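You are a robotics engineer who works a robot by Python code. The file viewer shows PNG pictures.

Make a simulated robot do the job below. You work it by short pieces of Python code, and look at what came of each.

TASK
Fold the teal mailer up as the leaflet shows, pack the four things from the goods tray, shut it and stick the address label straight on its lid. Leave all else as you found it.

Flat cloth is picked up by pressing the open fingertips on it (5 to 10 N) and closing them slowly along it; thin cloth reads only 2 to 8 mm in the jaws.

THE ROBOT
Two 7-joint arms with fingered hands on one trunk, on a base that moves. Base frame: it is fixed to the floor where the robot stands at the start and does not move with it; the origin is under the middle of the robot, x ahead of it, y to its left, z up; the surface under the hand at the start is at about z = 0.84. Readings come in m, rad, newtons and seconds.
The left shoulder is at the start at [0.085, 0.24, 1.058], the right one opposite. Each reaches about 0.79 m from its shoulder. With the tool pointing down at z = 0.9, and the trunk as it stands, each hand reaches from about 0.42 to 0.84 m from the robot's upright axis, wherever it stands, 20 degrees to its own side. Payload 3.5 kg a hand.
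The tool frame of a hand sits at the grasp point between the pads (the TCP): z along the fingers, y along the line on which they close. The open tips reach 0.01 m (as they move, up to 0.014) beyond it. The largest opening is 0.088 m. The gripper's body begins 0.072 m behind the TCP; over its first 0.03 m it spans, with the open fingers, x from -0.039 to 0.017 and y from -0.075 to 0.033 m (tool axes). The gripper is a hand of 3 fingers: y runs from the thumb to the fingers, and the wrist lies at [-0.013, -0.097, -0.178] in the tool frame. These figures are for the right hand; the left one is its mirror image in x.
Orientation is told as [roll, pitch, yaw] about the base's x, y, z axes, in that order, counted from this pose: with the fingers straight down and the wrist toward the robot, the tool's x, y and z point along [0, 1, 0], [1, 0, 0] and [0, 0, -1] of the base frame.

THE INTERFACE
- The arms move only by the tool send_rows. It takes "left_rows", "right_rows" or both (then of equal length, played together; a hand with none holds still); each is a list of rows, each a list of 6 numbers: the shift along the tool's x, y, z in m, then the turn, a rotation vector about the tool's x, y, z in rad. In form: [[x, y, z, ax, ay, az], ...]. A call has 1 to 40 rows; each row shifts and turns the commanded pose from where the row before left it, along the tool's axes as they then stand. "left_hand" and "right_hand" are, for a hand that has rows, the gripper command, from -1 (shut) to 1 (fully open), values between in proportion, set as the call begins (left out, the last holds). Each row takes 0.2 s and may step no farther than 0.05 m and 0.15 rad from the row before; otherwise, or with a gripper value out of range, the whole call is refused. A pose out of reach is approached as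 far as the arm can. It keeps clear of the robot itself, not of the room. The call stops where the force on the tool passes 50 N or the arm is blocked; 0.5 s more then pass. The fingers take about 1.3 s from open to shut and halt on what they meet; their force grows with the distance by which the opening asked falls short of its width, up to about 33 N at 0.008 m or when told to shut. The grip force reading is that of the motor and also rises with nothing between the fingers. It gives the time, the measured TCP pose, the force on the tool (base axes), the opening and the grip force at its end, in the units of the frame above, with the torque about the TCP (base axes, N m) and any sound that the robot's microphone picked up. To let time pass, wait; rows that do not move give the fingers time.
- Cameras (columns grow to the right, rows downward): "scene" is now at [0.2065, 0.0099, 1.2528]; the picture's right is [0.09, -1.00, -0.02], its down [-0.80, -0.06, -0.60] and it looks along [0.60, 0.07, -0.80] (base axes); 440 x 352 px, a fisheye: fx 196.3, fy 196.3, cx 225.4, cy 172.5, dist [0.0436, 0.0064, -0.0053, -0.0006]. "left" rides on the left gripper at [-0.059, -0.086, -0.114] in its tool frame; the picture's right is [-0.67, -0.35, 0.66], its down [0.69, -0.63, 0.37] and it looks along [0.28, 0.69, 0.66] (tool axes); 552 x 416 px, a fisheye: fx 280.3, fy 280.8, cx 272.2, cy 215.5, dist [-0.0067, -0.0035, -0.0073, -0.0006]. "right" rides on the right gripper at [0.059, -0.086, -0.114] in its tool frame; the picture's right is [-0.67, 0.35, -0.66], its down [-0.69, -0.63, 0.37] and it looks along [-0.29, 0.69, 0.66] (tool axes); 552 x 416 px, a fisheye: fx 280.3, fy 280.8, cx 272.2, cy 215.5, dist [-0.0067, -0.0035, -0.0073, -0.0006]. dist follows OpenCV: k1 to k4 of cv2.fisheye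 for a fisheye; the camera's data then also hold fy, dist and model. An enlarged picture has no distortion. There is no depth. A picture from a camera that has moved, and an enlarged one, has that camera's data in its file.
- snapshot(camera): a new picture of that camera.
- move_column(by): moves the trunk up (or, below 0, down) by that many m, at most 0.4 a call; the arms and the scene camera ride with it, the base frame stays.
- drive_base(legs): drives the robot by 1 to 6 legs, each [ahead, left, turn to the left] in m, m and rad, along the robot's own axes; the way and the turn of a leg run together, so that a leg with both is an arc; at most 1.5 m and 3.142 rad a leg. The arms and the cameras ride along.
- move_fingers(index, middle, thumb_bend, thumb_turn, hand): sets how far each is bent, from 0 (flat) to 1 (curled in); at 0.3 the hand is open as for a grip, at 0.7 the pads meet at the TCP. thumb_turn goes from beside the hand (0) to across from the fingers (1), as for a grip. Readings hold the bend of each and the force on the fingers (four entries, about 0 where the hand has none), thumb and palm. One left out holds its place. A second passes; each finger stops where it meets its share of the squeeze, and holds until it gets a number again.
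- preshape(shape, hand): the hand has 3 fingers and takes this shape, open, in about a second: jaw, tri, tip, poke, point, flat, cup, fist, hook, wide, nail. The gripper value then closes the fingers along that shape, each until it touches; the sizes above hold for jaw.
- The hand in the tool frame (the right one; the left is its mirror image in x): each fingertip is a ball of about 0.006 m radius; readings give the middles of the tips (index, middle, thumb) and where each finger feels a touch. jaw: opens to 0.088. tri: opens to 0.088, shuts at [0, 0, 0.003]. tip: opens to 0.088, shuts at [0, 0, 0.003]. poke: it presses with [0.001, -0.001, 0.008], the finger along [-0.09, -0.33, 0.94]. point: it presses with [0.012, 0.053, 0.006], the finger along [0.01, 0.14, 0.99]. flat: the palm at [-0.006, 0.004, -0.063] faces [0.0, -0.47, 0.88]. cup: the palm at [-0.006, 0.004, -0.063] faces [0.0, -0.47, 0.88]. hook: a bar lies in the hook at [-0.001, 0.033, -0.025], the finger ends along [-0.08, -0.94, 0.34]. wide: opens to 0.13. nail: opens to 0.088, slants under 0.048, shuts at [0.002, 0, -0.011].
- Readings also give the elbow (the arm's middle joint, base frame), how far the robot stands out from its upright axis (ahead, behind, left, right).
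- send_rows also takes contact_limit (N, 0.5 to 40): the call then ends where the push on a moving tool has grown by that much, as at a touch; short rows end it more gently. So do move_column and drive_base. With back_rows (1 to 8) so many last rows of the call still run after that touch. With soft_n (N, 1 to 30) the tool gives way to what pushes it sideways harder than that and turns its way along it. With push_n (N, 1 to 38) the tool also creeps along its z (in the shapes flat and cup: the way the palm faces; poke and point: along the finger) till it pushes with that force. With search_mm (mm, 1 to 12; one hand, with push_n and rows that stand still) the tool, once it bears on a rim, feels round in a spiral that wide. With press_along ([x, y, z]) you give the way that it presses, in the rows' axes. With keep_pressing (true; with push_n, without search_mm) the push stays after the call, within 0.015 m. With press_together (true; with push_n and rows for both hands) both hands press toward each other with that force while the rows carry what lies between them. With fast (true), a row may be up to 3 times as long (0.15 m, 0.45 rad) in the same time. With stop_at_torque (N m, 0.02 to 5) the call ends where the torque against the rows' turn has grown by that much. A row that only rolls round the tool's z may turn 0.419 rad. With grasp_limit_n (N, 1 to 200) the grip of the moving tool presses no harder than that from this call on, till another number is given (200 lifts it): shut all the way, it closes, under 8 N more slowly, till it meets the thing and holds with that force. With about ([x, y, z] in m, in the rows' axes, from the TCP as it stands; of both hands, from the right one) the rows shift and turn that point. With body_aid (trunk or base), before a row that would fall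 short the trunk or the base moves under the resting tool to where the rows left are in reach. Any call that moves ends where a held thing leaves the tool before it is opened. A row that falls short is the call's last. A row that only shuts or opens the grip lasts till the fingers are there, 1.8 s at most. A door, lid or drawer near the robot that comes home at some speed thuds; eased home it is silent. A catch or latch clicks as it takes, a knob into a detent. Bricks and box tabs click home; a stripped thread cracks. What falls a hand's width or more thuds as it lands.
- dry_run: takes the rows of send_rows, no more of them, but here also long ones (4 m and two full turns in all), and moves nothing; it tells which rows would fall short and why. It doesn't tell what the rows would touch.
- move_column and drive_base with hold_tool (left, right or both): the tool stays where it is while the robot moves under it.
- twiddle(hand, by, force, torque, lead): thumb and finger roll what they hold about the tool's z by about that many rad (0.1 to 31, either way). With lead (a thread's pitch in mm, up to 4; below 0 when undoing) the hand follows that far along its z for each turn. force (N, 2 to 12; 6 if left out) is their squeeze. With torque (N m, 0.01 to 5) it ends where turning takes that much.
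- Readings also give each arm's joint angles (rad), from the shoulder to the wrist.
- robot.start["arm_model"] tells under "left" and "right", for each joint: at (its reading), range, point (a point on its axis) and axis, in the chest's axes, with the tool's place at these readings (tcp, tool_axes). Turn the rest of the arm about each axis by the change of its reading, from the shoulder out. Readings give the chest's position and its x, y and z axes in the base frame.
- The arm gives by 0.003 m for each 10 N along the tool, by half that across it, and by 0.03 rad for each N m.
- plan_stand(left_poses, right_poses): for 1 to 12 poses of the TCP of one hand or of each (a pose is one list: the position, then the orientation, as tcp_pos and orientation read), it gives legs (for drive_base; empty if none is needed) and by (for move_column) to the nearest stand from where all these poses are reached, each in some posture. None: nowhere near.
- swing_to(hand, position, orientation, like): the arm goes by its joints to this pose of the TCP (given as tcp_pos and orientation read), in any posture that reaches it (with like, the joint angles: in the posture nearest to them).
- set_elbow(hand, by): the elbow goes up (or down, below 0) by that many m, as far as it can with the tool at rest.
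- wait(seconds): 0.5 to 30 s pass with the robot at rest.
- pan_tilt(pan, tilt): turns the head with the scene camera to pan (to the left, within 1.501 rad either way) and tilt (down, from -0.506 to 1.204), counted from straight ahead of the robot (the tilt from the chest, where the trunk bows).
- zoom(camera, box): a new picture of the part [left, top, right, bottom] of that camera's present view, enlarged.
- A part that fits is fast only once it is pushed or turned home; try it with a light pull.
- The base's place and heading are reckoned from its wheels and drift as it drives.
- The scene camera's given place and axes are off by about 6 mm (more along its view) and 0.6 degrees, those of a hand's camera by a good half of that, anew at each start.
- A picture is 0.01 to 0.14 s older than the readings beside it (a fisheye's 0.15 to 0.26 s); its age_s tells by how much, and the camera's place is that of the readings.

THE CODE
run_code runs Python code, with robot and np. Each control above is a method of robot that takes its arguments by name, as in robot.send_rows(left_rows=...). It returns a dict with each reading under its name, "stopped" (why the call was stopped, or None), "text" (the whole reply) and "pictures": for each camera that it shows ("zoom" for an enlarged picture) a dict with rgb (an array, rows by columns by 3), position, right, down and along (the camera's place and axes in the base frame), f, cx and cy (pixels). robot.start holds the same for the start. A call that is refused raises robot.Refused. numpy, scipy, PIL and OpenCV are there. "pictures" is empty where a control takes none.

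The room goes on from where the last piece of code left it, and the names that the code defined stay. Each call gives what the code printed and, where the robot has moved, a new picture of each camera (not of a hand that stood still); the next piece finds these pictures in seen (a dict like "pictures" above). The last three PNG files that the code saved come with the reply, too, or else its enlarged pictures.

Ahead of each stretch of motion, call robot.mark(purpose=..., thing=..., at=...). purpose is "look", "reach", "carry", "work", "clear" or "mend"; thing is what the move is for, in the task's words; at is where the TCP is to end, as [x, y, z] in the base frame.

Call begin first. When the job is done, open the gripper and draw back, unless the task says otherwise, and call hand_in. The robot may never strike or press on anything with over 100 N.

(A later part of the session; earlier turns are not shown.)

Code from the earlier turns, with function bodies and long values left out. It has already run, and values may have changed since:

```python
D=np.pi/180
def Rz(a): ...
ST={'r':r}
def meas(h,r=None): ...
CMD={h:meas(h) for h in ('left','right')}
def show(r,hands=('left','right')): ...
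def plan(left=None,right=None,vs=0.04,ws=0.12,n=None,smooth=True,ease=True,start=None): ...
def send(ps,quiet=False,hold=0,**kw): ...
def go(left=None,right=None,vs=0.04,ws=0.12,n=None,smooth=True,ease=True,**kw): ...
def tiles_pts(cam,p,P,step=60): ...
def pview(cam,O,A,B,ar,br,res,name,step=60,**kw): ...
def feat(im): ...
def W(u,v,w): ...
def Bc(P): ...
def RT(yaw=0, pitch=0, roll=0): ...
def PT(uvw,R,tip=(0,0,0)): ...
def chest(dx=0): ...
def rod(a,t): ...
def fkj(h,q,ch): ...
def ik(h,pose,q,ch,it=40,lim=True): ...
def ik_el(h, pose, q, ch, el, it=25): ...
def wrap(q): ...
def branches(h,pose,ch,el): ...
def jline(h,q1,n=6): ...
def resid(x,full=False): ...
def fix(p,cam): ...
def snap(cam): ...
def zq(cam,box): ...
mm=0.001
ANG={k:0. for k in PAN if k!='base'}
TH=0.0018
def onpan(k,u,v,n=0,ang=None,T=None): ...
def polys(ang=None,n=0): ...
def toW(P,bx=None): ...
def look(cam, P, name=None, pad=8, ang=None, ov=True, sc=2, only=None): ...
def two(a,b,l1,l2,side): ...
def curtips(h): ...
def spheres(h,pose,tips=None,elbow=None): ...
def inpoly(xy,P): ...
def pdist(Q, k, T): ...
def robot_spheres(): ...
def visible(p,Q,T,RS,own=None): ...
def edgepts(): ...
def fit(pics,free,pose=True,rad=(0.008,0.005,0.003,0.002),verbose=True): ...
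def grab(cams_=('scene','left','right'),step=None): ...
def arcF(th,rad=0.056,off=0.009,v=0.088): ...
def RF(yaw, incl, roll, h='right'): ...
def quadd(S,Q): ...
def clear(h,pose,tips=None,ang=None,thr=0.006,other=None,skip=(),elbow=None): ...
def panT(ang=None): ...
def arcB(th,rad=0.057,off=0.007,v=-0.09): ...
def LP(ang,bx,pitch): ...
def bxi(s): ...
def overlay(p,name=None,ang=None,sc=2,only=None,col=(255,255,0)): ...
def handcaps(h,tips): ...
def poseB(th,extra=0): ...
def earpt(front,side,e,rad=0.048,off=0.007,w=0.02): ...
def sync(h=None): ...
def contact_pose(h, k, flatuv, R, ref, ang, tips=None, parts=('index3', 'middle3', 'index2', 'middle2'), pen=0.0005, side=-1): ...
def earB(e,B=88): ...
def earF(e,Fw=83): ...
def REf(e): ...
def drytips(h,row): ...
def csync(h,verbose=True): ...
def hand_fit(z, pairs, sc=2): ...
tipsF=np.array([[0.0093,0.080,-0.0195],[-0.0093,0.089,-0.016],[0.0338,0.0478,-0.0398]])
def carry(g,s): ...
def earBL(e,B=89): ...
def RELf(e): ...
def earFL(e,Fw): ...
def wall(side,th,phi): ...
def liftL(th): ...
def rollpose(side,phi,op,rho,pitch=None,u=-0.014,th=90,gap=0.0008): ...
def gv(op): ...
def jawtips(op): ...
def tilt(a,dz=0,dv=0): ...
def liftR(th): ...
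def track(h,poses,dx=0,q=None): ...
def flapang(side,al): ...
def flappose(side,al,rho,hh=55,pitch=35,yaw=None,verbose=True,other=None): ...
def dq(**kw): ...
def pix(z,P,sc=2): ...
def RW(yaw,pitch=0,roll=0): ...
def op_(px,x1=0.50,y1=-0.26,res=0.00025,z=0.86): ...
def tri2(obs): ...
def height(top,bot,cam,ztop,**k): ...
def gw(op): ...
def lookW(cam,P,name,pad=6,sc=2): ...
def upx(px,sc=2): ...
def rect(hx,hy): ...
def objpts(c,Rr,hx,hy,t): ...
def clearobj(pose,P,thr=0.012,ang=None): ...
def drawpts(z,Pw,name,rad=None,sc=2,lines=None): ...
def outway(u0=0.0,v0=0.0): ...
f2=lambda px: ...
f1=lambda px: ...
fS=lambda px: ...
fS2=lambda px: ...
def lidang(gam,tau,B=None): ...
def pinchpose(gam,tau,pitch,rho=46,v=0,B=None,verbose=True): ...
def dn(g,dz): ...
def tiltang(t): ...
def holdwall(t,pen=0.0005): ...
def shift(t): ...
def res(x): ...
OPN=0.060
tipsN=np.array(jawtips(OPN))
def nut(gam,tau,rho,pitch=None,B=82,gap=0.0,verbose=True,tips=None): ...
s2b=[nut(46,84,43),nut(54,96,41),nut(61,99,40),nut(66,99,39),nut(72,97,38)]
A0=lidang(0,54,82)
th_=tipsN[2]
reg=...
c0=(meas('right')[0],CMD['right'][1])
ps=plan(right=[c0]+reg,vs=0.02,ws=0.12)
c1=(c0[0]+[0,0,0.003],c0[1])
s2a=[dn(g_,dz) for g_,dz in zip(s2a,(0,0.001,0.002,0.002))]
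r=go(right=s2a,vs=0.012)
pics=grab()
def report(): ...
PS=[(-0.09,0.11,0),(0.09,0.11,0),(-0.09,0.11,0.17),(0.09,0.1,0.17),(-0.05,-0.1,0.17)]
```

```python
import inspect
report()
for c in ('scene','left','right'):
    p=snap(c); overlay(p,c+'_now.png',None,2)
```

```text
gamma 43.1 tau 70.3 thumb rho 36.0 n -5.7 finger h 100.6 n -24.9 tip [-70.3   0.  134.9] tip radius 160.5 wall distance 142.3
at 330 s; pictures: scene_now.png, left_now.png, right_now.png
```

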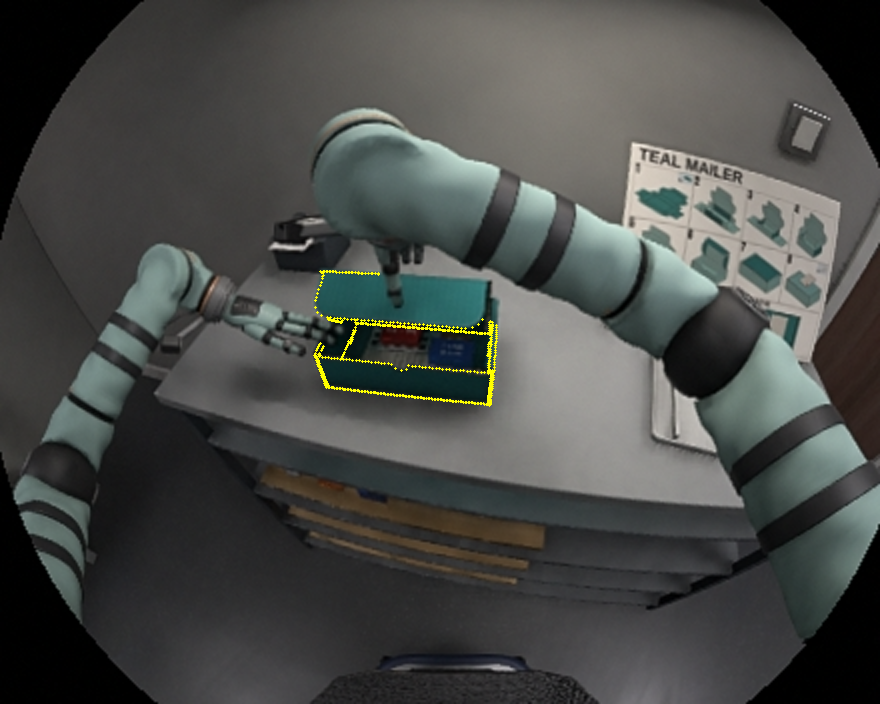

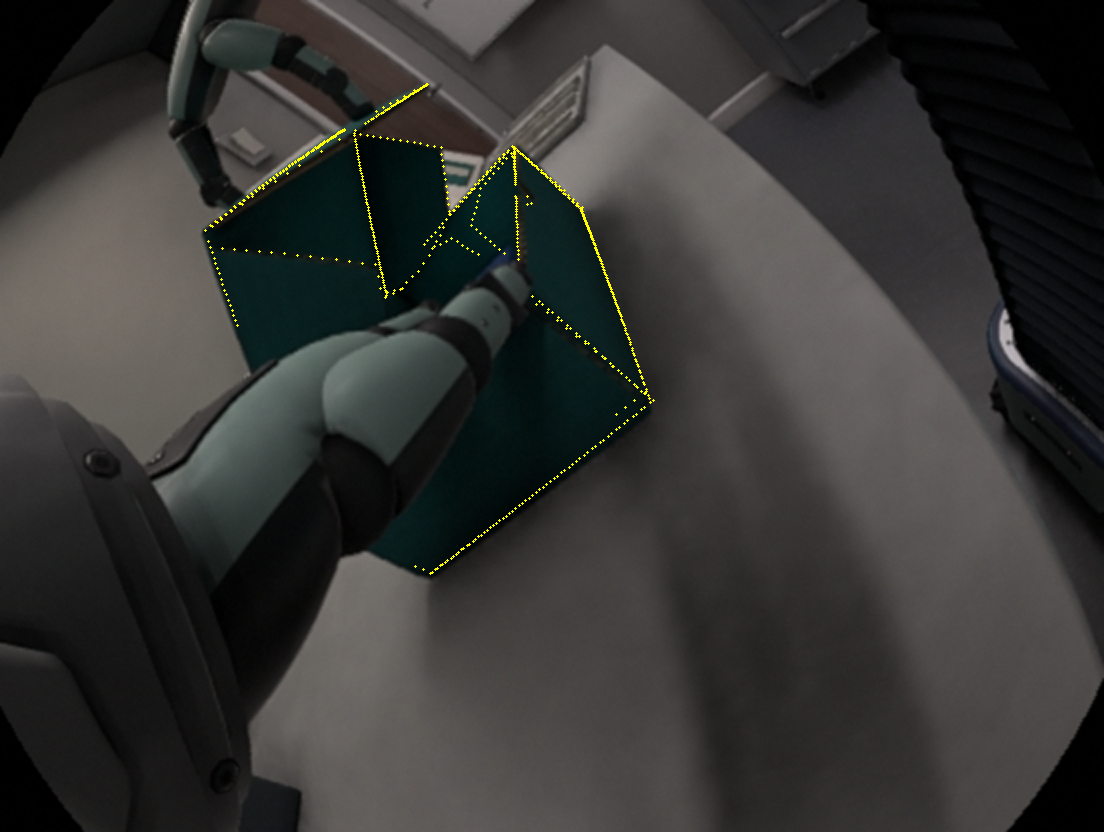

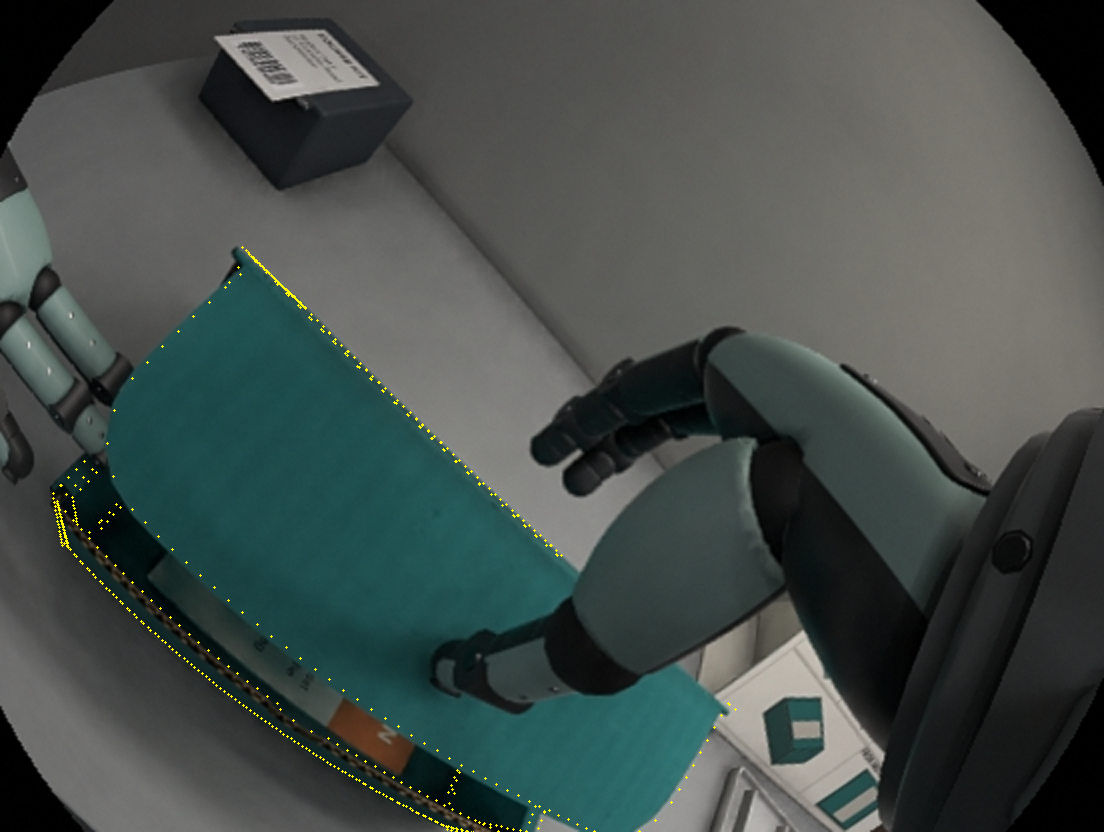

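```python
from scipy.optimize import minimize
print(TH, tipsN)
def sim2(path,mu=0.9,rest_t=58,kt=0.011,verbose=True):
    # path: list of (thumb centre xy mm, finger centre xy mm, hand angle rad, hold force N)
    rr=5.7
    q=np.array([0,84.2,48.8,70.3,0,0,0,0.]) # xb,B,lid,tuck,hx,hz,dthumb,dfinger
    mx={'l':48.8,'t':90.}
    def geo(q,P):
        xb,B,l,t=q[:4]; H=np.array([67+xb+65*np.cos(B*D),65*np.sin(B*D)-1.25]); a=(B+l)*D; e1=np.array([np.cos(a),np.sin(a)]); C=H+130*e1
        b=a+t*D; e2=np.array([np.cos(b),np.sin(b)]); y=(P[1]-P[0]); y=y/np.linalg.norm(y)
        Tt=P[0]+q[4:6]-y*q[6]; Ff=P[1]+q[4:6]+y*q[7]
        n1=np.array([e1[1],-e1[0]]); n2=np.array([e2[1],-e2[0]])
        return (Tt-C)@e2,(Tt-C)@n2-rr,(Ff-H)@e1,(Ff-H)@n1-rr,b,a,C+60*e2,H
    st=np.zeros(3); N=np.array([2.4,0,5.]); out=[]; P0=path[0]; g0=geo(q,P0)
    for P in path:
        q0=q.copy(); 
        def slips(q,g): return st+np.array([g[0]-g0[0]+rr*((g[4]-g0[4])-(P[2]-P0[2])), g[2]-g0[2]+rr*((g[5]-g0[5])-(P[2]-P0[2])), q[0]-q0[0]])
        def E(q):
            g=geo(q,P); rl=0.81*max(mx['l'],q0[2])-19.5; rt=rest_t+0.81*(mx['t']-90)
            e=0.5*11*D*(q[2]-rl)**2+0.5*kt*1000*D*(q[3]-rt)**2+0.5*11*D*(q[1]-54)**2+0.5*250*D*min(0,q[1]-84.3)**2
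            e+=0.5*3*q[4]**2+0.5*3*q[5]**2+0.5*3*q[6]**2+0.5*6*q[7]**2+0.5*15*min(0,g[1])**2+0.5*30*min(0,g[3])**2
            s=np.abs(slips(q,g)); L=lim; e+=np.where(s*10<L,5*s*s,L*s-L*L/20).sum()
            return e
        for it in range(8):
            lim=np.array([mu*N[0],mu*N[1],0.65*N[2]+P[3]])
            q=minimize(E,q,method='BFGS',options={'gtol':1e-3}).x; g=geo(q,P)
            N=0.5*N+0.5*np.array([15*max(0,-g[1]),30*max(0,-g[3]),max(0,2.5+3*q[5])])
        st=np.clip(slips(q,g),-lim/10,lim/10); g0=g; P0=P; mx['l']=max(mx['l'],q[2]); mx['t']=max(mx['t'],q[3])
        out.append([q[1]+q[2]-90,q[3],q[1],q[0],g[0],g[2],N[0],N[1],-3*q[4],3*q[5],g[6][0]-q[0],g[6][1]])
    return np.array(out)
def ideal(gam,tau,rho,B=84,Dd=73,gap=0,rr=5.7):
    H=np.array([67+65*np.cos(B*D),65*np.sin(B*D)-1.25]); a=(90+gam)*D; e1=np.array([np.cos(a),np.sin(a)]); C=H+130*e1; b=a+tau*D; e2=np.array([np.cos(b),np.sin(b)])
    n1=np.array([e1[1],-e1[0]]); n2=np.array([e2[1],-e2[0]]); T=C+rho*e2+rr*n2
    o=H+(rr+gap)*n1-T; bq=o@e1; s=-bq-np.sqrt(bq*bq-(o@o-Dd*Dd)); F=T+o+s*e1
    return T,F
g=meas('right'); Q=Bc(g[0]+np.array(ST['r']['right_fingertips'])@g[1].T)*1000; print(Q)
for a in [(43.1,70.3,36,84.2,73,19),(43,97,36),(43,97,45),(70,97,45)]:
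    T,F=ideal(*a); print(a,T,F,np.degrees(np.arctan2(*(F-T)[::-1])))
```

```text
0.0018 [[ 0.0052  0.0356  0.0035]
 [-0.0094  0.0366  0.003 ]
 [ 0.     -0.0368  0.0023]]
[[ 22.3223   5.3018 153.6497]
 [ 22.6422  -8.897  154.6942]
 [-50.2315  -0.7351 148.8785]]
(43.1, 70.3, 36, 84.2, 73, 19) [-50.5598 149.2722] [ 22.2601 154.3963] 4.025032210865961
(43, 97, 36) [-42.3722 134.5562] [ 29.0968 119.684 ] -11.75507651813344
(43, 97, 45) [-48.1573 127.6618] [ 24.7665 124.3277] -2.617784540349076
(70, 97, 45) [-64.0424  65.2921] [ 2.4469 95.4281] 24.382215459650908
at 330 s; pictures: none, as the robot has not moved
```

```python
def mkpath(keys,n=8):
    K=np.array([np.r_[k[0],k[1],k[2]] for k in keys]); out=[]
    for a,b in zip(K[:-1],K[1:]):
        for s in np.linspace(0,1,n+1)[(0 if not out else 1):]:
            x=a+(b-a)*s; T=x[:2]; F=T+73*np.array([np.cos(x[2]*D),np.sin(x[2]*D)]); out.append((T,F,x[2]*D,x[3]))
    return out
def key(gam,tau,rho,gap=0,off=(0,0),hold=0,B=84):
    T,F=ideal(gam,tau,rho,B=B,gap=gap); return (T+off,np.degrees(np.arctan2(*(F-T)[::-1])),hold)
np.set_printoptions(linewidth=200,suppress=True,precision=1)
k0=(np.array([-50.5,148.3]),4.0,5)
cands={'A':[k0,key(43,67,47,gap=16,off=(0,-.6),hold=5),key(43,84,46,gap=6,off=(2,-2),hold=5,B=83),key(43,98,44,gap=0,off=(4,-3),hold=5,B=82.5),key(44,98,44,gap=-2,off=(1,-2),hold=5),key(50,98,44,gap=-2,off=(1,-2)),key(60,98,44,gap=-2,off=(1.5,-1.5)),key(69,98,44,gap=-2,off=(2,-1))],
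'B':[k0,key(43,84,35,gap=6,off=(2,-2),hold=5,B=83),key(43,98,33,gap=0,off=(5,-4),hold=5,B=82.5),key(44,98,33,gap=-2,off=(2,-3),hold=5),key(50,98,33,gap=-2,off=(2,-3)),key(60,98,33,gap=-2,off=(2.5,-2)),key(69,98,33,gap=-2,off=(3,-1))]}
for nm,ks in cands.items():
  for mu in (0.9,0.65):
    o=sim2(mkpath(ks,5),mu=mu); print(nm,mu,'gam tau B xb rho h Nt Nf Fx Fz tipu tipw'); print(o[::5])
```

```text
A 0.9 gam tau B xb rho h Nt Nf Fx Fz tipu tipw
[[ 43.2  69.1  83.9   0.1  36.7 102.    3.3   0.    0.9   3.2 -70.6 135.5]
 [ 45.1  63.5  86.   -0.1  40.  113.4   1.5   0.   -0.8   1.9 -77.4 136.2]
 [ 47.2  77.6  83.3   0.4  37.4  92.6   5.8   0.    3.6   4.5 -70.  117.4]
 [ 47.8  91.1  82.1   0.8  35.2  75.   10.3   0.    7.8   6.8 -59.9 105.1]
 [ 49.5  86.1  82.6   0.6  35.4  76.4   8.4   0.    6.2   5.7 -65.5 104.7]
 [ 57.   78.6  83.2   7.5  36.1  80.7   6.    0.    4.3   4.2 -76.3  91.2]
 [ 66.7  75.5  83.5  10.3  36.4  83.3   5.    0.    3.8   3.3 -81.8  67.2]
 [ 75.2  73.6  83.6  12.2  36.7  85.2   4.4   0.    3.4   2.8 -82.6  45.4]]
A 0.65 gam tau B xb rho h Nt Nf Fx Fz tipu tipw
[[ 43.2  69.1  83.9   0.1  36.7 102.    3.3   0.    0.9   3.2 -70.6 135.5]
 [ 43.9  65.2  84.3  -0.1  44.4 115.6   1.8   0.   -0.5   2.1 -73.4 137.5]
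 [ 45.3  80.5  83.2   0.4  41.8  93.4   5.9   0.    3.8   4.6 -66.3 119.7]
 [ 45.7  93.8  82.3   0.7  39.7  75.    9.7   0.    7.2   6.5 -56.3 108.3]
 [ 47.4  89.4  82.7   0.6  39.8  76.3   7.8   0.    5.6   5.4 -61.6 107.5]
 [ 54.   86.3  83.1   3.7  40.   78.    6.9   0.9   4.6   4.5 -68.7  93.4]
 [ 64.1  82.9  83.4   7.   40.4  80.6   5.9   1.2   4.    3.6 -75.1  69.8]
 [ 73.   78.   83.6  11.7  41.   84.9   4.5   0.3   3.5   2.9 -79.2  48.8]]
B 0.9 gam tau B xb rho h Nt Nf Fx Fz tipu tipw
[[ 43.2  69.1  83.9   0.1  36.7 102.    3.3   0.    0.9   3.2 -70.6 135.5]
 [ 44.   80.   83.    0.4  34.2  82.2   7.    0.    4.4   5.5 -65.2 123.2]
 [ 44.3  92.7  81.9   0.8  32.4  68.   11.7   0.    8.5   8.1 -55.6 112.2]
 [ 45.6  88.6  83.    0.4  32.1  68.4   9.6   7.8   4.1   9.4 -61.  112.4]
 [ 51.7  88.4  83.    0.5  32.1  68.4   9.6   8.3   4.5   9.  -65.5  97.9]
 [ 61.4  88.7  82.9   0.5  32.3  68.6   9.7   6.    5.4   6.7 -69.   73.6]
 [ 70.2  88.3  83.3   2.2  32.4  69.    9.5   4.3   4.5   4.4 -69.7  51.6]]
B 0.65 gam tau B xb rho h Nt Nf Fx Fz tipu tipw
[[ 43.2  69.1  83.9   0.1  36.7 102.    3.3   0.    0.9   3.2 -70.6 135.5]
 [ 44.   80.   83.    0.4  34.2  82.2   7.    0.    4.4   5.5 -65.2 123.2]
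 [ 44.3  92.7  81.9   0.8  32.4  68.   11.7   0.    8.5   8.1 -55.6 112.2]
 [ 45.6  88.6  83.    0.4  32.1  68.4   9.6   7.8   4.1   9.4 -61.  112.4]
 [ 51.7  88.4  83.    0.5  32.1  68.4   9.6   8.3   4.5   9.  -65.6  97.9]
 [ 61.4  88.7  82.9   0.5  32.3  68.6   9.7   6.    5.4   6.7 -69.   73.6]
 [ 70.2  87.5  83.2   2.5  32.5  69.5   9.2   4.9   4.8   4.9 -70.4  51.8]]
at 330 s; pictures: none, as the robot has not moved
```

```python
def keysB(o1,o2,g2,o3):
    return [k0,key(43,84,35,gap=6,off=(2,-2),hold=5,B=83),key(43,98,33,gap=2,off=o1,hold=5,B=82.5),key(44,98,33,gap=g2,off=o2,hold=5,B=82.5)]+[key(g_,98,33,gap=g2,off=rot2(o3,g_-44),B=82.5) for g_ in (50,60,69)]
def rot2(o,a): return np.array([[np.cos(a*D),-np.sin(a*D)],[np.sin(a*D),np.cos(a*D)]])@np.array(o)
for a in [((8,-5),(7,-5),-3,(7,-5)),((8,-5),(7,-5),-6,(7,-5)),((8,-5),(6,-6),-4,(6,-6))]:
  ks=keysB(*a); print(a,[(np.round(k[0],1),round(k[1],1)) for k in ks])
  for mu in (0.9,0.65):
    o=sim2(mkpath(ks,4),mu=mu); print(mu,'gam tau B xb rho h Nt Nf Fx Fz tipu tipw'); print(o[8::4])
```

```text
((8, -5), (7, -5), -3, (7, -5)) [(array([-50.5, 148.3]), 4.0), (array([-43.1, 139.8]), np.float64(-8.0)), (array([-30.4, 131.2]), np.float64(-12.7)), (array([-32.6, 129.2]), np.float64(-16.3)), (array([-38.9, 117.6]), np.float64(-10.3)), (array([-46.6,  96.9]), np.float64(-0.3)), (array([-50.4,  77.3]), np.float64(8.7))]
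0.9 gam tau B xb rho h Nt Nf Fx Fz tipu tipw
[[ 43.9  96.8  81.7   0.9  32.3  67.1  12.6   0.    9.2   8.7 -51.7 110.4]
 [ 44.7  96.3  82.1   0.7  31.5  64.2  11.1   7.2   6.9  11.9 -53.3 109. ]
 [ 50.6  96.2  82.1   0.8  31.6  64.3  11.1   7.    7.8  11.  -57.3  95.3]
 [ 60.7  95.4  82.4   2.4  31.6  64.4  10.8   7.6   7.4   8.9 -62.   71.8]
 [ 69.8  94.6  82.9   4.4  31.7  64.7  10.4   7.4   5.9   6.6 -63.1  50.4]]
0.65 gam tau B xb rho h Nt Nf Fx Fz tipu tipw
[[ 43.9  96.8  81.7   0.9  32.3  67.1  12.6   0.    9.2   8.7 -51.7 110.4]
 [ 44.7  96.2  82.1   0.7  31.5  64.2  11.1   7.2   6.9  11.9 -53.3 109. ]
 [ 50.6  96.2  82.1   0.8  31.6  64.3  11.1   7.    7.8  11.  -57.3  95.3]
 [ 60.7  95.4  82.4   2.4  31.6  64.4  10.8   7.6   7.4   8.9 -62.   71.9]
 [ 69.8  94.6  82.9   4.4  31.7  64.7  10.4   7.4   5.9   6.6 -63.1  50.4]]
((8, -5), (7, -5), -6, (7, -5)) [(array([-50.5, 148.3]), 4.0), (array([-43.1, 139.8]), np.float64(-8.0)), (array([-30.4, 131.2]), np.float64(-12.7)), (array([-32.6, 129.2]), np.float64(-19.0)), (array([-38.9, 117.6]), np.float64(-13.0)), (array([-46.6,  96.9]), np.float64(-3.0)), (array([-50.4,  77.3]), np.float64(6.0))]
0.9 gam tau B xb rho h Nt Nf Fx Fz tipu tipw
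[[ 43.9  96.8  81.7   0.9  32.3  67.1  12.6   0.    9.2   8.7 -51.7 110.4]
 [ 44.4  93.7  82.4   0.5  29.7  63.4  10.7  20.9   4.6  19.9 -55.4 111.5]
 [ 50.4  93.5  82.2   0.6  29.8  63.4  10.6  21.1   6.   19.2 -59.7  97.6]
 [ 60.4  93.1  81.9   0.8  29.8  63.5  10.4  20.9   8.1  17.5 -63.6  73.7]
 [ 69.3  92.9  81.6   1.   29.9  63.6  10.4  20.3   9.8  15.4 -63.4  51.8]]
0.65 gam tau B xb rho h Nt Nf Fx Fz tipu tipw
[[ 43.9  96.8  81.7   0.9  32.3  67.1  12.6   0.    9.2   8.7 -51.7 110.4]
 [ 45.5  93.1  82.3   0.6  28.   63.4  11.1  16.2   5.9  17.5 -56.7 109.2]
 [ 51.5  92.8  82.1   0.7  28.1  63.4  11.   16.3   7.1  16.6 -60.8  95.2]
 [ 61.5  92.6  81.8   0.9  28.1  63.5  10.9  15.9   8.9  14.7 -64.2  71.1]
 [ 70.5  92.2  81.7   1.5  28.2  63.7  10.8  15.3   9.7  12.5 -64.   49.2]]
((8, -5), (6, -6), -4, (6, -6)) [(array([-50.5, 148.3]), 4.0), (array([-43.1, 139.8]), np.float64(-8.0)), (array([-30.4, 131.2]), np.float64(-12.7)), (array([-33.6, 128.2]), np.float64(-17.2)), (array([-39.8, 116.5]), np.float64(-11.2)), (array([-47.3,  95.6]), np.float64(-1.2)), (array([-50.9,  76. ]), np.float64(7.8))]
0.9 gam tau B xb rho h Nt Nf Fx Fz tipu tipw
[[ 43.9  96.8  81.7   0.9  32.3  67.1  12.6   0.    9.2   8.7 -51.7 110.4]
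 [ 44.7  94.5  82.4   0.5  31.1  64.   10.6  16.8   5.3  17.3 -55.  110.1]
 [ 50.7  94.4  82.2   0.6  31.1  64.1  10.5  16.8   6.5  16.5 -59.2  96.2]
 [ 60.7  94.1  81.9   0.8  31.2  64.2  10.4  16.6   8.3  14.7 -62.8  72.4]
 [ 69.6  94.   81.7   1.   31.3  64.2  10.3  15.9   9.7  12.7 -62.4  50.7]]
0.65 gam tau B xb rho h Nt Nf Fx Fz tipu tipw
[[ 43.9  96.8  81.7   0.9  32.3  67.1  12.6   0.    9.2   8.7 -51.7 110.4]
 [ 45.1  94.4  82.3   0.6  30.6  64.   10.7  15.5   5.6  16.6 -55.4 109.4]
 [ 51.   94.2  82.2   0.7  30.7  64.1  10.6  15.5   6.8  15.8 -59.4  95.6]
 [ 61.   94.   81.9   0.8  30.7  64.2  10.5  15.2   8.5  14.  -62.9  71.7]
 [ 70.   93.7  81.8   1.4  30.8  64.3  10.4  14.7   9.4  11.9 -62.8  50. ]]
at 330 s; pictures: none, as the robot has not moved
```

```python
np.set_printoptions(precision=4)
def kpose(T,ang,v=-0.0007):
    R=RT(0,ang+0.55); return (W(T[0]*mm,v,T[1]*mm)-R@tipsN[2],R)
csync('right')
print(Bc(CMD['right'][0]+tipsN@CMD['right'][1].T)*1000)
ks=keysB((8,-5),(7,-5),-3,(7,-5))
P=[kpose(k[0],k[1]) for k in ks[1:]]
for p,(g_,t_) in zip(P,[(43,82),(44,97),(45,96),(50,96),(60,96),(69,95)]):
    print(np.round(Bc(p[0]+tipsN@p[1].T)*1000,1).tolist(), clear('right',p,tipsN,ang=lidang(g_,t_,82),thr=0.008))
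print(dq(right=P,vs=0.01,ws=0.05))
print([ (j['range']) for j in robot.start['arm_model']['right']['joints']] if 'joints' in robot.start['arm_model']['right'] else robot.start['arm_model']['right'].keys())
for g_,t_ in [(43,97),(46,97),(48,97),(50,97)]:
    print(g_,clear('left',meas('left'),np.array(ST['r']['left_fingertips']),ang=lidang(g_,t_,82),thr=0.012))
```

```text
right cmd shift [ 0.0005  0.0005 -0.0005] rot [-0.0006 -0.0005 -0.0003] vs measured [-0.0003 -0.0008 -0.0004]
[[ 21.8745   5.182  153.9672]
 [ 22.7934  -9.4421 154.5034]
 [-50.3576   0.0148 148.7824]]
[[28.5, 4.5, 129.3], [29.5, -10.1, 129.6], [-43.1, -0.7, 139.8]] thumb2/tuck -5, index3/lid 3, middle3/lid 4
[[40.2, 4.5, 114.9], [41.2, -10.1, 115.1], [-30.4, -0.7, 131.2]] thumb2/tuck -7, thumb1/tuck 0, index3/lid 3, middle3/lid 4, thumb1/lid 6
[[36.7, 4.5, 108.4], [37.8, -10.1, 108.6], [-32.6, -0.7, 129.2]] thumb2/tuck -7, index3/lid -3, middle3/lid -2, thumb1/tuck 0, thumb1/lid 5, index2/lid 7, middle2/lid 8
[[32.2, 4.5, 104.1], [33.3, -10.1, 104.4], [-38.9, -0.7, 117.6]] thumb2/tuck -7, index3/lid -4, middle3/lid -3, thumb1/tuck -0, index2/lid 6, thumb1/lid 6, middle2/lid 7
[[25.8, 4.5, 96.0], [26.7, -10.1, 96.5], [-46.6, -0.7, 96.9]] thumb2/tuck -7, index3/lid -4, middle3/lid -3, thumb1/tuck 0, index2/lid 6, thumb1/lid 6, middle2/lid 7
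[[21.2, 4.5, 87.8], [22.1, -10.1, 88.4], [-50.4, -0.7, 77.3]] thumb2/tuck -6, index3/lid -4, middle3/lid -3, thumb1/tuck -0, index2/lid 6, thumb1/lid 6, middle2/lid 7
every row is in reach
dict_keys(['at', 'range', 'point', 'axis', 'slides', 'tcp', 'tool_axes'])
43 index3/sL -4, index3/iL -4, index2/sL -2, index2/iL -1, middle2/sL -0, middle2/iL -0, index2/oL -0
46 index3/sL -4, index3/iL -4, index2/sL -2, index2/iL -1, middle2/sL -0, middle2/iL -0, index2/oL -0
48 index3/sL -4, index3/iL -4, index2/sL -2, index2/iL -1, middle2/sL -0, middle2/iL -0, index2/oL -0
50 index3/sL -4, index3/iL -4, index2/sL -2, index2/iL -1, middle2/sL -0, middle2/iL -0, index2/oL -0
at 330 s; pictures: scene
```

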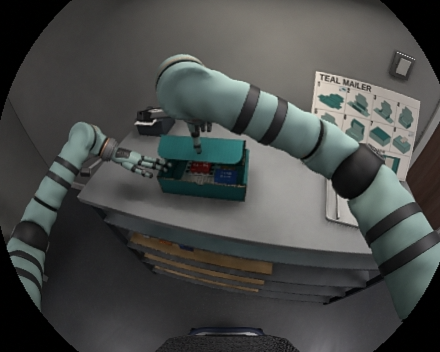

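```python
robot.mark(purpose='work',thing='mailer lid and its tuck',at=[float(x) for x in P[1][0]])
r=go(right=P[:2],vs=0.006,ws=0.05,hold=2)
print(r['text'])
ANG.update(lidang(44,96,82))
pics=grab(); fit(pics,['B','lid','tuck','dL','dR']); report()
overlay(snap('left'),'l.png',None,2); overlay(snap('right'),'r.png',None,2)
```

```text
t 332.8 stopped None
  right p [0.4974 0.0575 0.9676] o [-0.2 12.4 -7. ] F [-4.2, 0.0, 4.6] T [0.01, 0.14, -0.01] op 0.0594 gf 0.1 ff [0.0, 0.0, 0.0, 0.1, 6.5, 0.0] q [ 1.78  0.26 -0.83  1.07  1.66 -2.2   1.89]
  >> left_touch: [[-0.0107, 0.0709, -0.027], [0.009, 0.0746, -0.0267], -]
  >> right_touch: [-, -, [0.0, -0.0322, 0.0032]]
  >> right joints allow a turn about the tool's z of: [0.698, -1.571]
  off right [-0.0018  0.0009  0.0002] 0.007
t: 332.8
left_tcp_pos: [0.4697, 0.235, 0.8647]
left_orientation: [0.004, -0.225, -1.501]
left_force: [1.5, -5.2, 16.3]
left_mean force: [0.74, -5.36, 16.25]
left_still pressing with: 17
left_ft_torque: [-0.76, -0.01, 0.03]
left_opening: 0.0805
left_grip_force: 0.0
left_shape: flat
left_bend: [0.0, 0.0, 0.7, 0.0]
left_finger forces: [9.2, 7.8, 0.0, 0.1, 0.1, 0.1]
left_fingertips: [[-0.011, 0.0808, -0.0208], [0.0092, 0.0892, -0.0161], [-0.0338, 0.0473, -0.0397]]
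left_touch: [[-0.0107, 0.0709, -0.027], [0.009, 0.0746, -0.0267], -]
left_joint angles: [1.021, 0.929, -0.382, 1.306, 2.398, -1.765, -0.581]
left_elbow: [0.1964, 0.4304, 0.9576]
right_tcp_pos: [0.4974, 0.0575, 0.9676]
right_orientation: [-0.004, 0.216, -0.123]
right_force: [-4.2, 0.0, 4.6]
right_mean force: [-4.92, 1.24, 4.58]
right_ft_torque: [0.01, 0.14, -0.01]
right_opening: 0.0594
right_grip_force: 0.1
right_shape: wide
right_bend: [0.43, 0.43, 0.44, 0.99]
right_finger forces: [0.0, 0.0, 0.0, 0.1, 6.5, 0.0]
right_fingertips: [[0.0045, 0.0358, 0.0041], [-0.0097, 0.0362, 0.0031], [0.0002, -0.0373, 0.0014]]
right_touch: [-, -, [0.0, -0.0322, 0.0032]]
right_joint angles: [1.775, 0.26, -0.834, 1.073, 1.655, -2.199, 1.89]
right_elbow: [0.2926, -0.1785, 1.0741]
right joints allow a turn about the tool's z of: [0.698, -1.571]
trunk travel left (down, up): [-0.151, 0.303]
robot x, y, heading: [-0.1091, -0.0019, 0.003]
stands out: [0.673, 0.239, 0.505, 0.304]
chest position: [-0.0658, -0.001, 1.068]
chest axes: [[0.9702, 0.0016, -0.2421], [-0.0016, 1.0, 0.0002], [0.2421, 0.0002, 0.9702]]
head pan, tilt: [-0.002, 0.548]
fit c [0.4926 0.0578 0.8416] yaw -6.86 {'B': (np.float64(84.6), 32), 'lid': (np.float64(47.0), 24), 'tuck': (np.float64(96.7), 122), 'dL': (np.float64(111.1), 40), 'dR': (np.float64(86.2), 59)} n 879 inl 0.81
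gamma 41.7 tau 96.7 thumb rho 33.5 n 4.0 finger h 60.4 n -9.0 tip [-53.2   0.  116.1] tip radius 136.7 wall distance 141.8
at 333 s; pictures: scene, right, left, l.png, r.png
```

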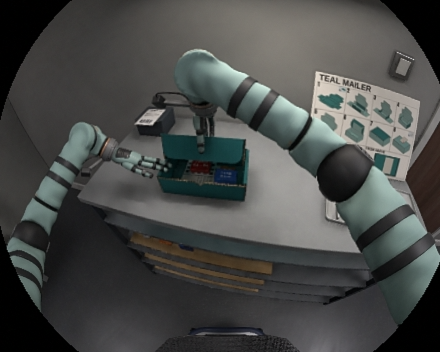

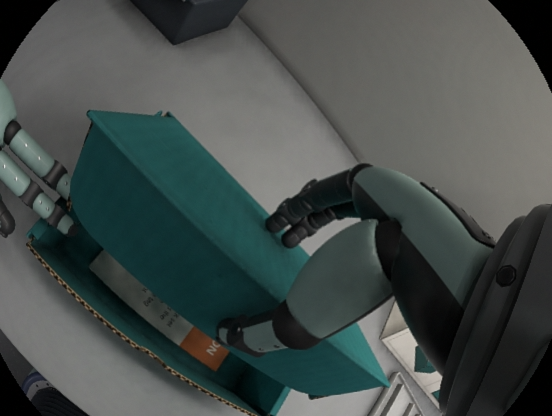

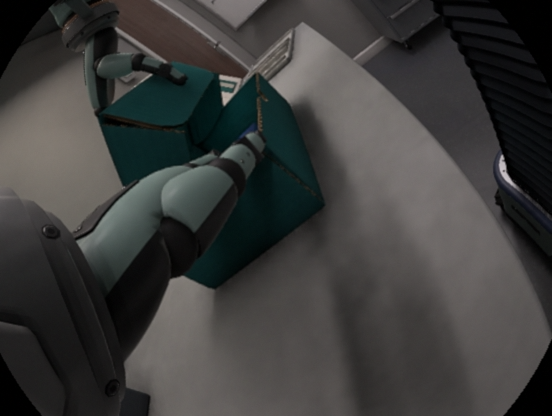

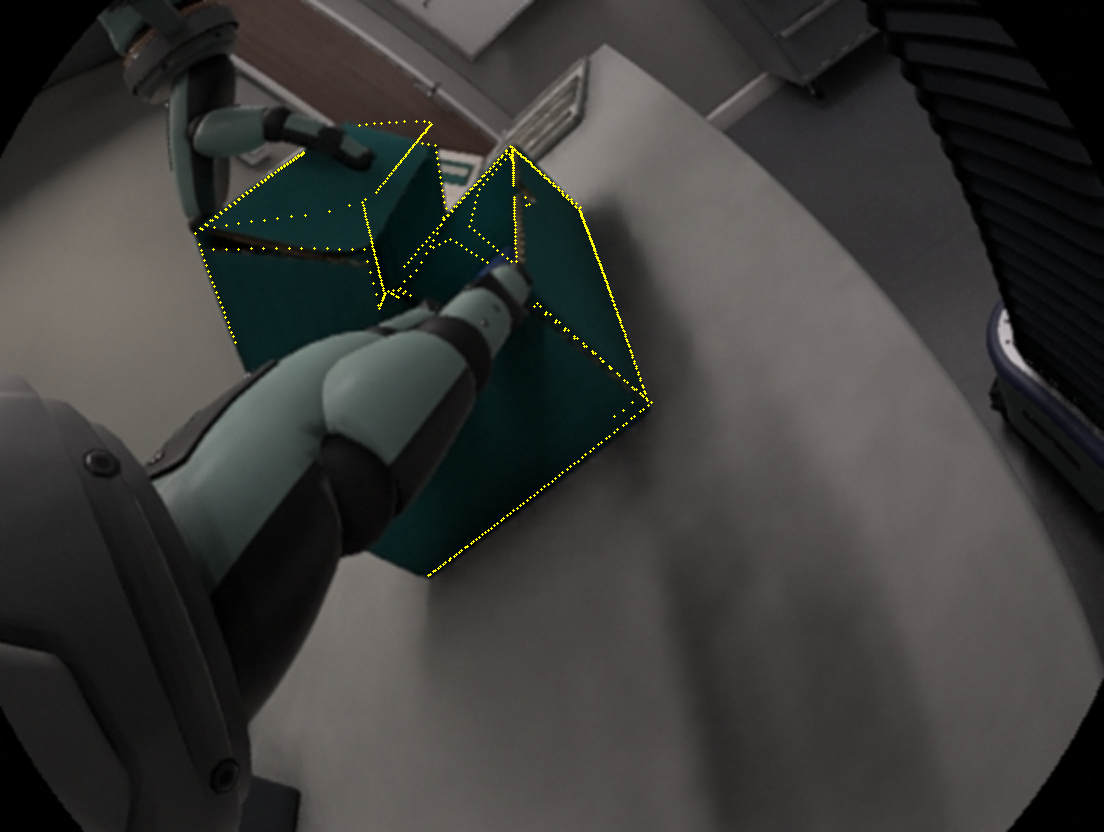

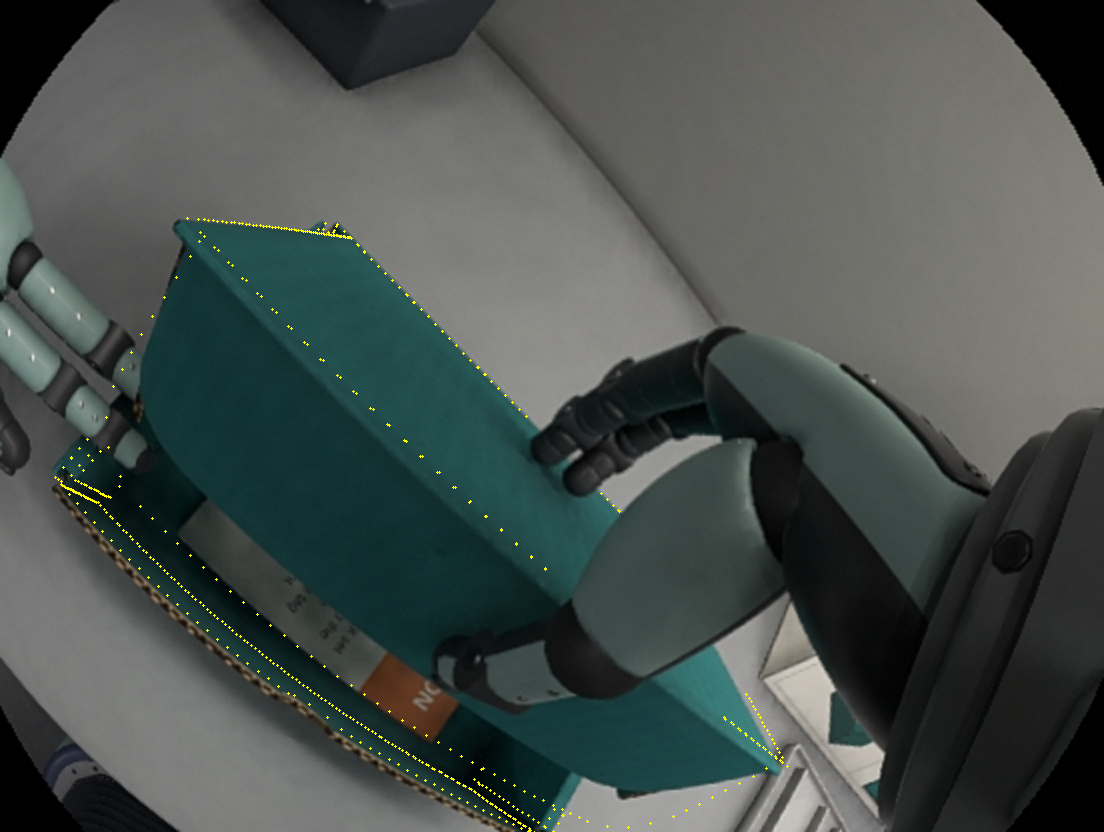

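```python
ANG.update(lidang(43,112,84)); ANG['dL']=96.7; ANG['dR']=88.2
fit(pics,['B','lid','tuck']); report()
fit(pics,['B','lid','tuck','dL','dR','F'],rad=(0.003,0.002)); report()
overlay(snap('left'),'l.png',None,2); overlay(snap('right'),'r.png',None,2)
z=look('scene',np.concatenate(list(polys().values())),'s.png')
```

```text
fit c [0.4925 0.0578 0.8416] yaw -6.93 {'B': (np.float64(84.9), 32), 'lid': (np.float64(46.8), 25), 'tuck': (np.float64(113.1), 192)} n 984 inl 0.82
gamma 41.6 tau 113.1 thumb rho 33.5 n -5.3 finger h 60.2 n -9.1 tip [-39.2   0.  106.7] tip radius 119.9 wall distance 141.6
fit c [0.4926 0.0579 0.8416] yaw -6.91 {'B': (np.float64(84.9), 32), 'lid': (np.float64(46.7), 25), 'tuck': (np.float64(113.1), 193), 'dL': (np.float64(98.2), 55), 'dR': (np.float64(86.3), 65), 'F': (np.float64(88.2), 252)} n 986 inl 0.82
gamma 41.7 tau 113.1 thumb rho 33.4 n -5.4 finger h 60.2 n -9.1 tip [-39.2   0.  106.7] tip radius 119.9 wall distance 141.7
at 333 s; pictures: l.png, r.png, s.png
```

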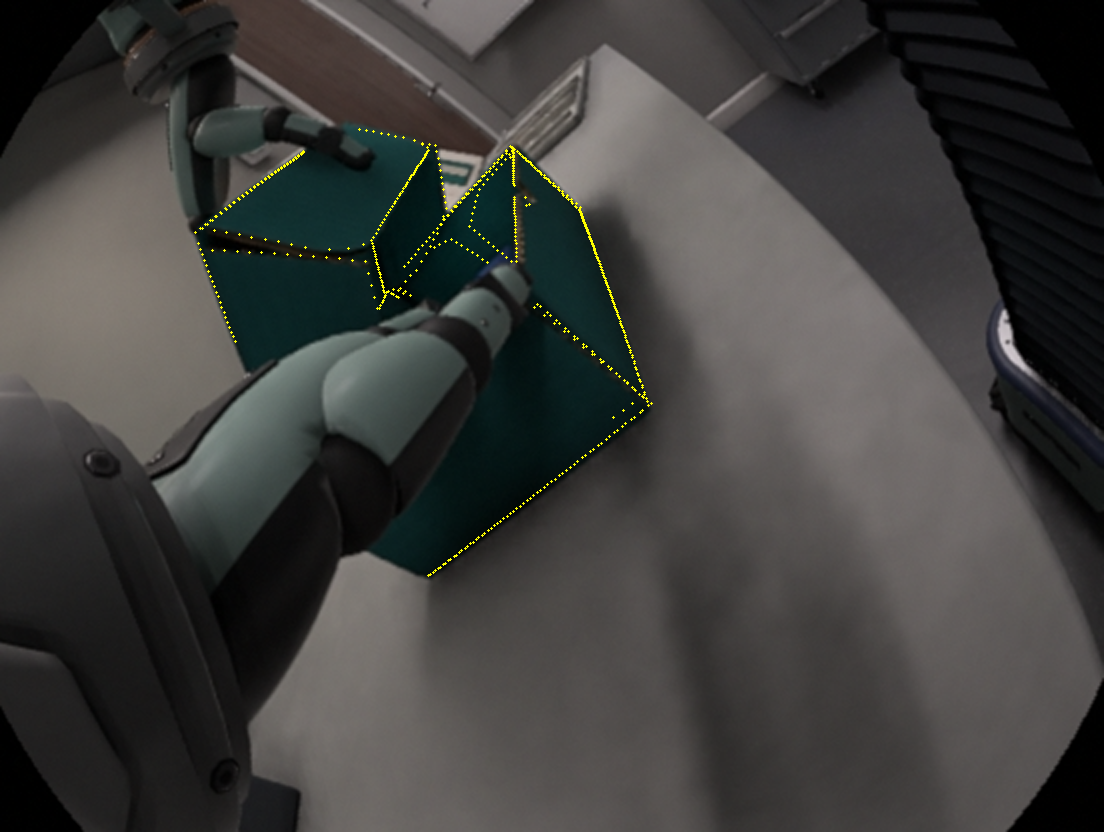

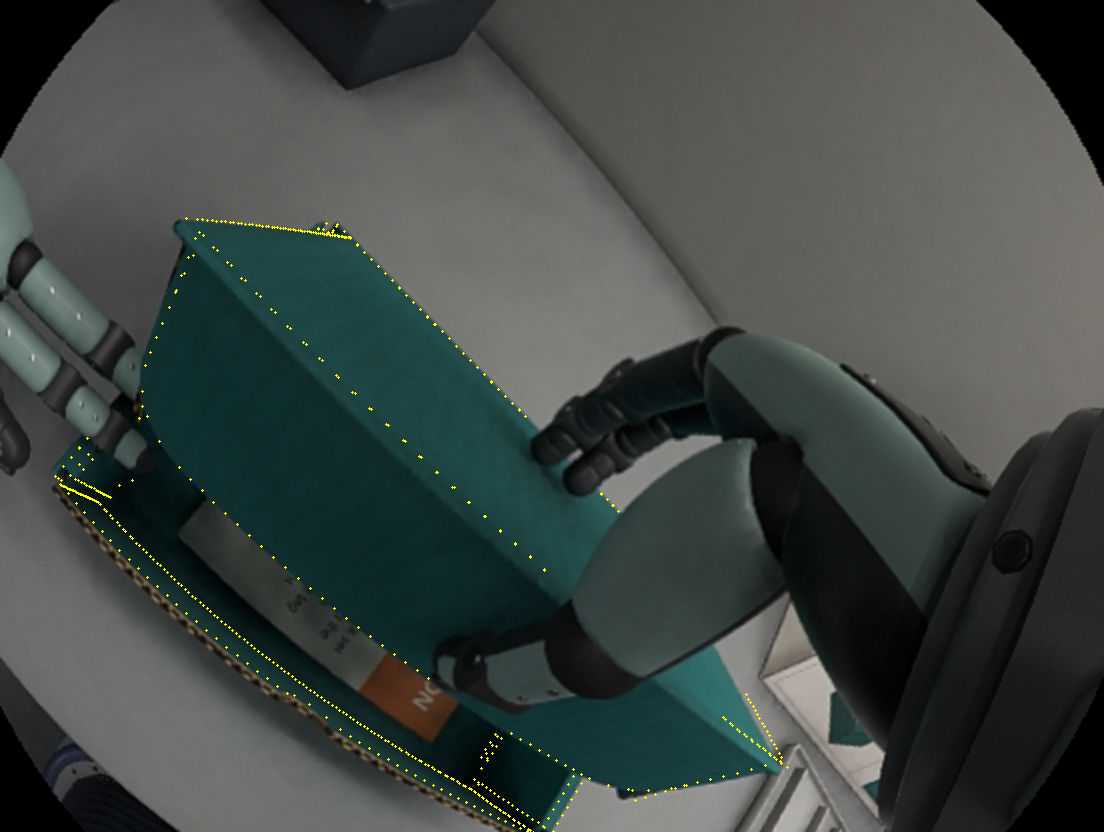

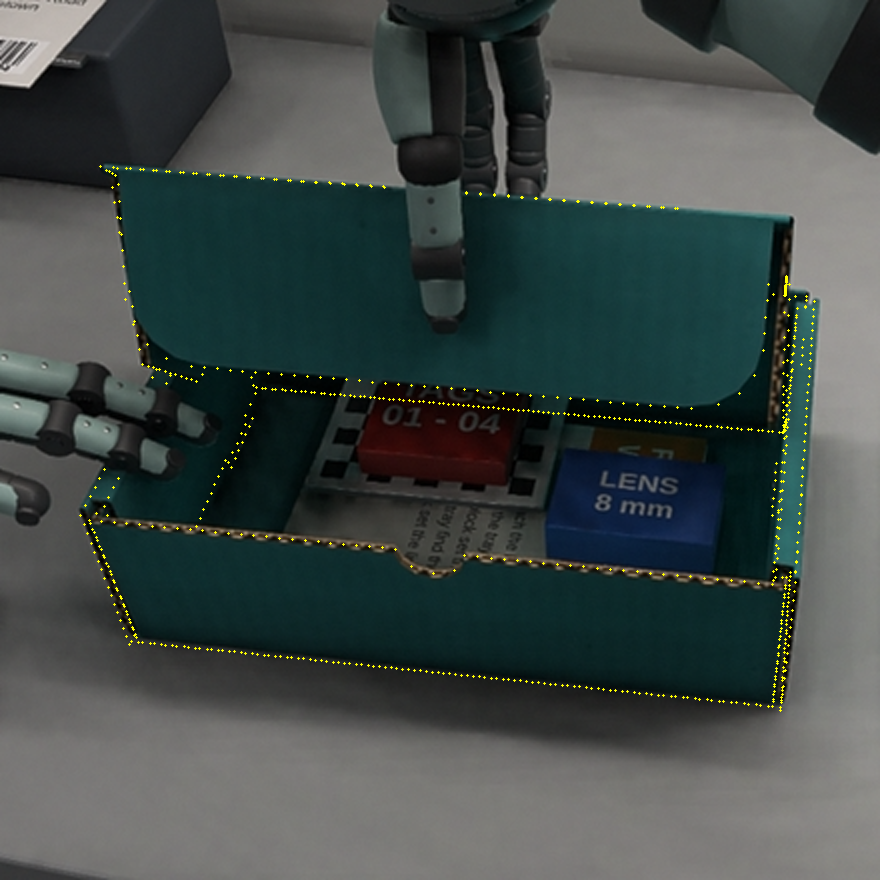

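```python
src=inspect.getsource(sim2)
src=src.replace("q=np.array([0,84.2,48.8,70.3,0,0,0,0.])","q=np.array([0,84.9,46.7,113.1,0,0,0,0.])").replace("mx={'l':48.8,'t':90.}","mx={'l':48.8,'t':113.}").replace("0.5*11*D*(q[2]-rl)","0.5*6*D*(q[2]-rl)").replace("0.5*11*D*(q[1]-54)**2+0.5*250*D*min(0,q[1]-84.3)**2","0.5*6*D*(q[1]-54)**2+0.5*500*D*min(0,q[1]-85.5)**2").replace("0.5*3*q[6]**2","0.5*15*q[6]**2").replace("N=np.array([2.4,0,5.])","N=np.array([6.5,0,7.])").replace('def sim2','def sim3').replace('rest_t=58,kt=0.011','rest_t=54,kt=0.0056')
exec(src)
csync('right'); Qc=Bc(CMD['right'][0]+tipsN@CMD['right'][1].T)*1000; print(Qc)
k1=(Qc[2][[0,2]],np.degrees(np.arctan2(Qc[0][2]-Qc[2][2],Qc[0][0]-Qc[2][0])),5); print(k1, ideal(41.7,113.1,33.4,B=84.9,gap=3.4))
np.set_printoptions(precision=1)
def keysC(tau,gp,o): return [k1,key(44,tau,34,gap=gp,off=o,hold=5,B=85)]+[key(g_,tau,34,gap=gp,off=rot2(o,g_-44),B=85) for g_ in (50,60,66,72)]
for a in [(103,-1.5,(1,-1.5)),(103,-2.5,(0.5,-1.5)),(101,-2,(1,-1.5))]:
  ks=keysC(*a); print(a,[(np.round(k[0],1),round(k[1],1)) for k in ks])
  o=sim3(mkpath(ks,4),mu=0.8); print('gam tau B xb rho h Nt Nf Fx Fz tipu tipw'); print(o[::4])
np.set_printoptions(precision=4)
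print({k:np.round(v*1000,1).tolist() for k,v in polys().items() if k in('dR','dL','iR','sR')})
z=look('scene',np.concatenate([polys()['dR'],polys()['sR']]),'s.png',ov=False,pad=4)
```

```text
right cmd shift [ 0.     -0.0003 -0.0001] rot [0.0006 0.0001 0.0002] vs measured [ 0.0018 -0.0013 -0.0004]
[[ 40.8071   4.426  114.7439]
 [ 41.8834 -10.1955 114.9666]
 [-29.7254  -0.9558 131.0923]]
(array([-29.7254, 131.0923]), np.float64(-13.04988357032884), 5) (array([-33.0804, 132.7614]), array([ 38.014 , 116.1905]))
(103, -1.5, (1, -1.5)) [(array([-29.7, 131.1]), np.float64(-13.0)), (array([-39.9, 130.1]), np.float64(-14.1)), (array([-46.3, 118. ]), np.float64(-8.1)), (array([-53.9,  96.5]), np.float64(1.9)), (array([-56.7,  83.1]), np.float64(7.9)), (array([-58. ,  69.4]), np.float64(13.9))]
gam tau B xb rho h Nt Nf Fx Fz tipu tipw
[[ 41.3 113.   84.7   0.5  34.   61.9   6.7   0.    5.    5.  -38.9 107.1]
 [ 43.6 104.5  85.5  -0.1  34.   64.    5.2   7.1  -0.6   4.5 -49.3 106.8]
 [ 49.6 104.4  85.5  -0.   34.   64.    5.2   7.3  -0.2   4.8 -53.1  93.9]
 [ 59.6 104.4  85.4   0.   34.   64.    5.2   7.6   0.4   4.9 -56.5  71.7]
 [ 65.6 104.3  85.4   0.1  34.   64.    5.2   7.8   0.8   4.9 -56.7  58.2]
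 [ 71.6 104.2  85.3   0.1  34.   64.    5.2   7.9   1.1   4.9 -55.4  44.7]]
(103, -2.5, (0.5, -1.5)) [(array([-29.7, 131.1]), np.float64(-13.0)), (array([-40.4, 130.1]), np.float64(-15.0)), (array([-46.8, 117.9]), np.float64(-9.0)), (array([-54.4,  96.4]), np.float64(1.0)), (array([-57.2,  82.9]), np.float64(7.0)), (array([-58.5,  69.2]), np.float64(13.0))]
gam tau B xb rho h Nt Nf Fx Fz tipu tipw
[[ 41.3 113.   84.7   0.5  34.   61.9   6.7   0.    5.    5.  -38.9 107.1]
 [ 43.5 104.5  86.3  -0.1  33.2  63.5   5.3  10.9  -0.9   7.  -50.1 107. ]
 [ 49.7 104.3  86.   -0.1  33.1  63.5   5.3  11.3  -0.6   7.1 -54.   93.8]
 [ 60.  103.8  85.5  -0.   32.8  63.5   5.3  11.4  -0.2   6.9 -57.2  71. ]
 [ 66.  103.6  85.4   0.   32.7  63.6   5.3  11.4   0.4   6.8 -57.3  57.3]
 [ 72.1 103.6  85.4   0.1  32.7  63.6   5.3  11.5   0.9   6.8 -56.   43.7]]
(101, -2, (1, -1.5)) [(array([-29.7, 131.1]), np.float64(-13.0)), (array([-40.8, 130.9]), np.float64(-14.5)), (array([-47.2, 118.7]), np.float64(-8.5)), (array([-55.,  97.]), np.float64(1.5)), (array([-57.8,  83.5]), np.float64(7.5)), (array([-59.2,  69.8]), np.float64(13.5))]
gam tau B xb rho h Nt Nf Fx Fz tipu tipw
[[ 41.3 113.   84.7   0.5  34.   61.9   6.7   0.    5.    5.  -38.9 107.1]
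 [ 43.2 103.9  86.4  -0.1  34.   64.2   5.1   8.3  -0.8   5.1 -50.4 108. ]
 [ 49.2 103.9  86.3  -0.1  34.   64.2   5.1   8.8  -0.5   5.5 -54.4  95. ]
 [ 59.3 103.5  85.9  -0.   34.   64.2   5.1   9.8  -0.3   5.9 -57.8  72.5]
 [ 65.4 103.3  85.6  -0.   34.   64.3   5.   10.3  -0.2   5.9 -58.   58.9]
 [ 71.4 103.2  85.5   0.   34.   64.3   5.   10.5   0.1   6.  -56.8  45.3]]
{'dL': [[71.4, 103.0, 65.3], [65.6, 102.0, 61.5], [54.9, 100.6, 58.6], [42.5, 99.2, 57.7], [27.4, 97.7, 59.7], [10.7, 96.3, 63.6], [-7.2, 95.0, 70.3], [-37.8, 95.0, 104.7], [-9.7, 103.0, 156.5]], 'sR': [[-64.0, -113.8, 65.3], [-63.7, -107.8, 65.3], [63.7, -107.8, 65.3], [64.0, -113.8, 65.3]], 'iR': [[-63.7, -107.8, 65.3], [-61.3, -107.8, 1.3], [-48.0, -107.8, 1.3], [-46.0, -107.8, -1.7], [-24.0, -107.8, -1.7], [-22.0, -107.8, 1.3], [22.0, -107.8, 1.3], [24.0, -107.8, -1.7], [46.0, -107.8, -1.7], [48.0, -107.8, 1.3], [61.3, -107.8, 1.3], [63.7, -107.8, 65.3]], 'dR': [[71.4, -103.0, 65.3], [65.5, -103.4, 61.4], [54.8, -104.1, 58.5], [42.3, -104.7, 57.5], [27.2, -105.4, 59.5], [10.5, -106.0, 63.3], [-7.6, -106.6, 70.0], [-38.1, -106.6, 104.4], [-9.7, -103.0, 156.5]]}
at 333 s; pictures: scene, s.png
```

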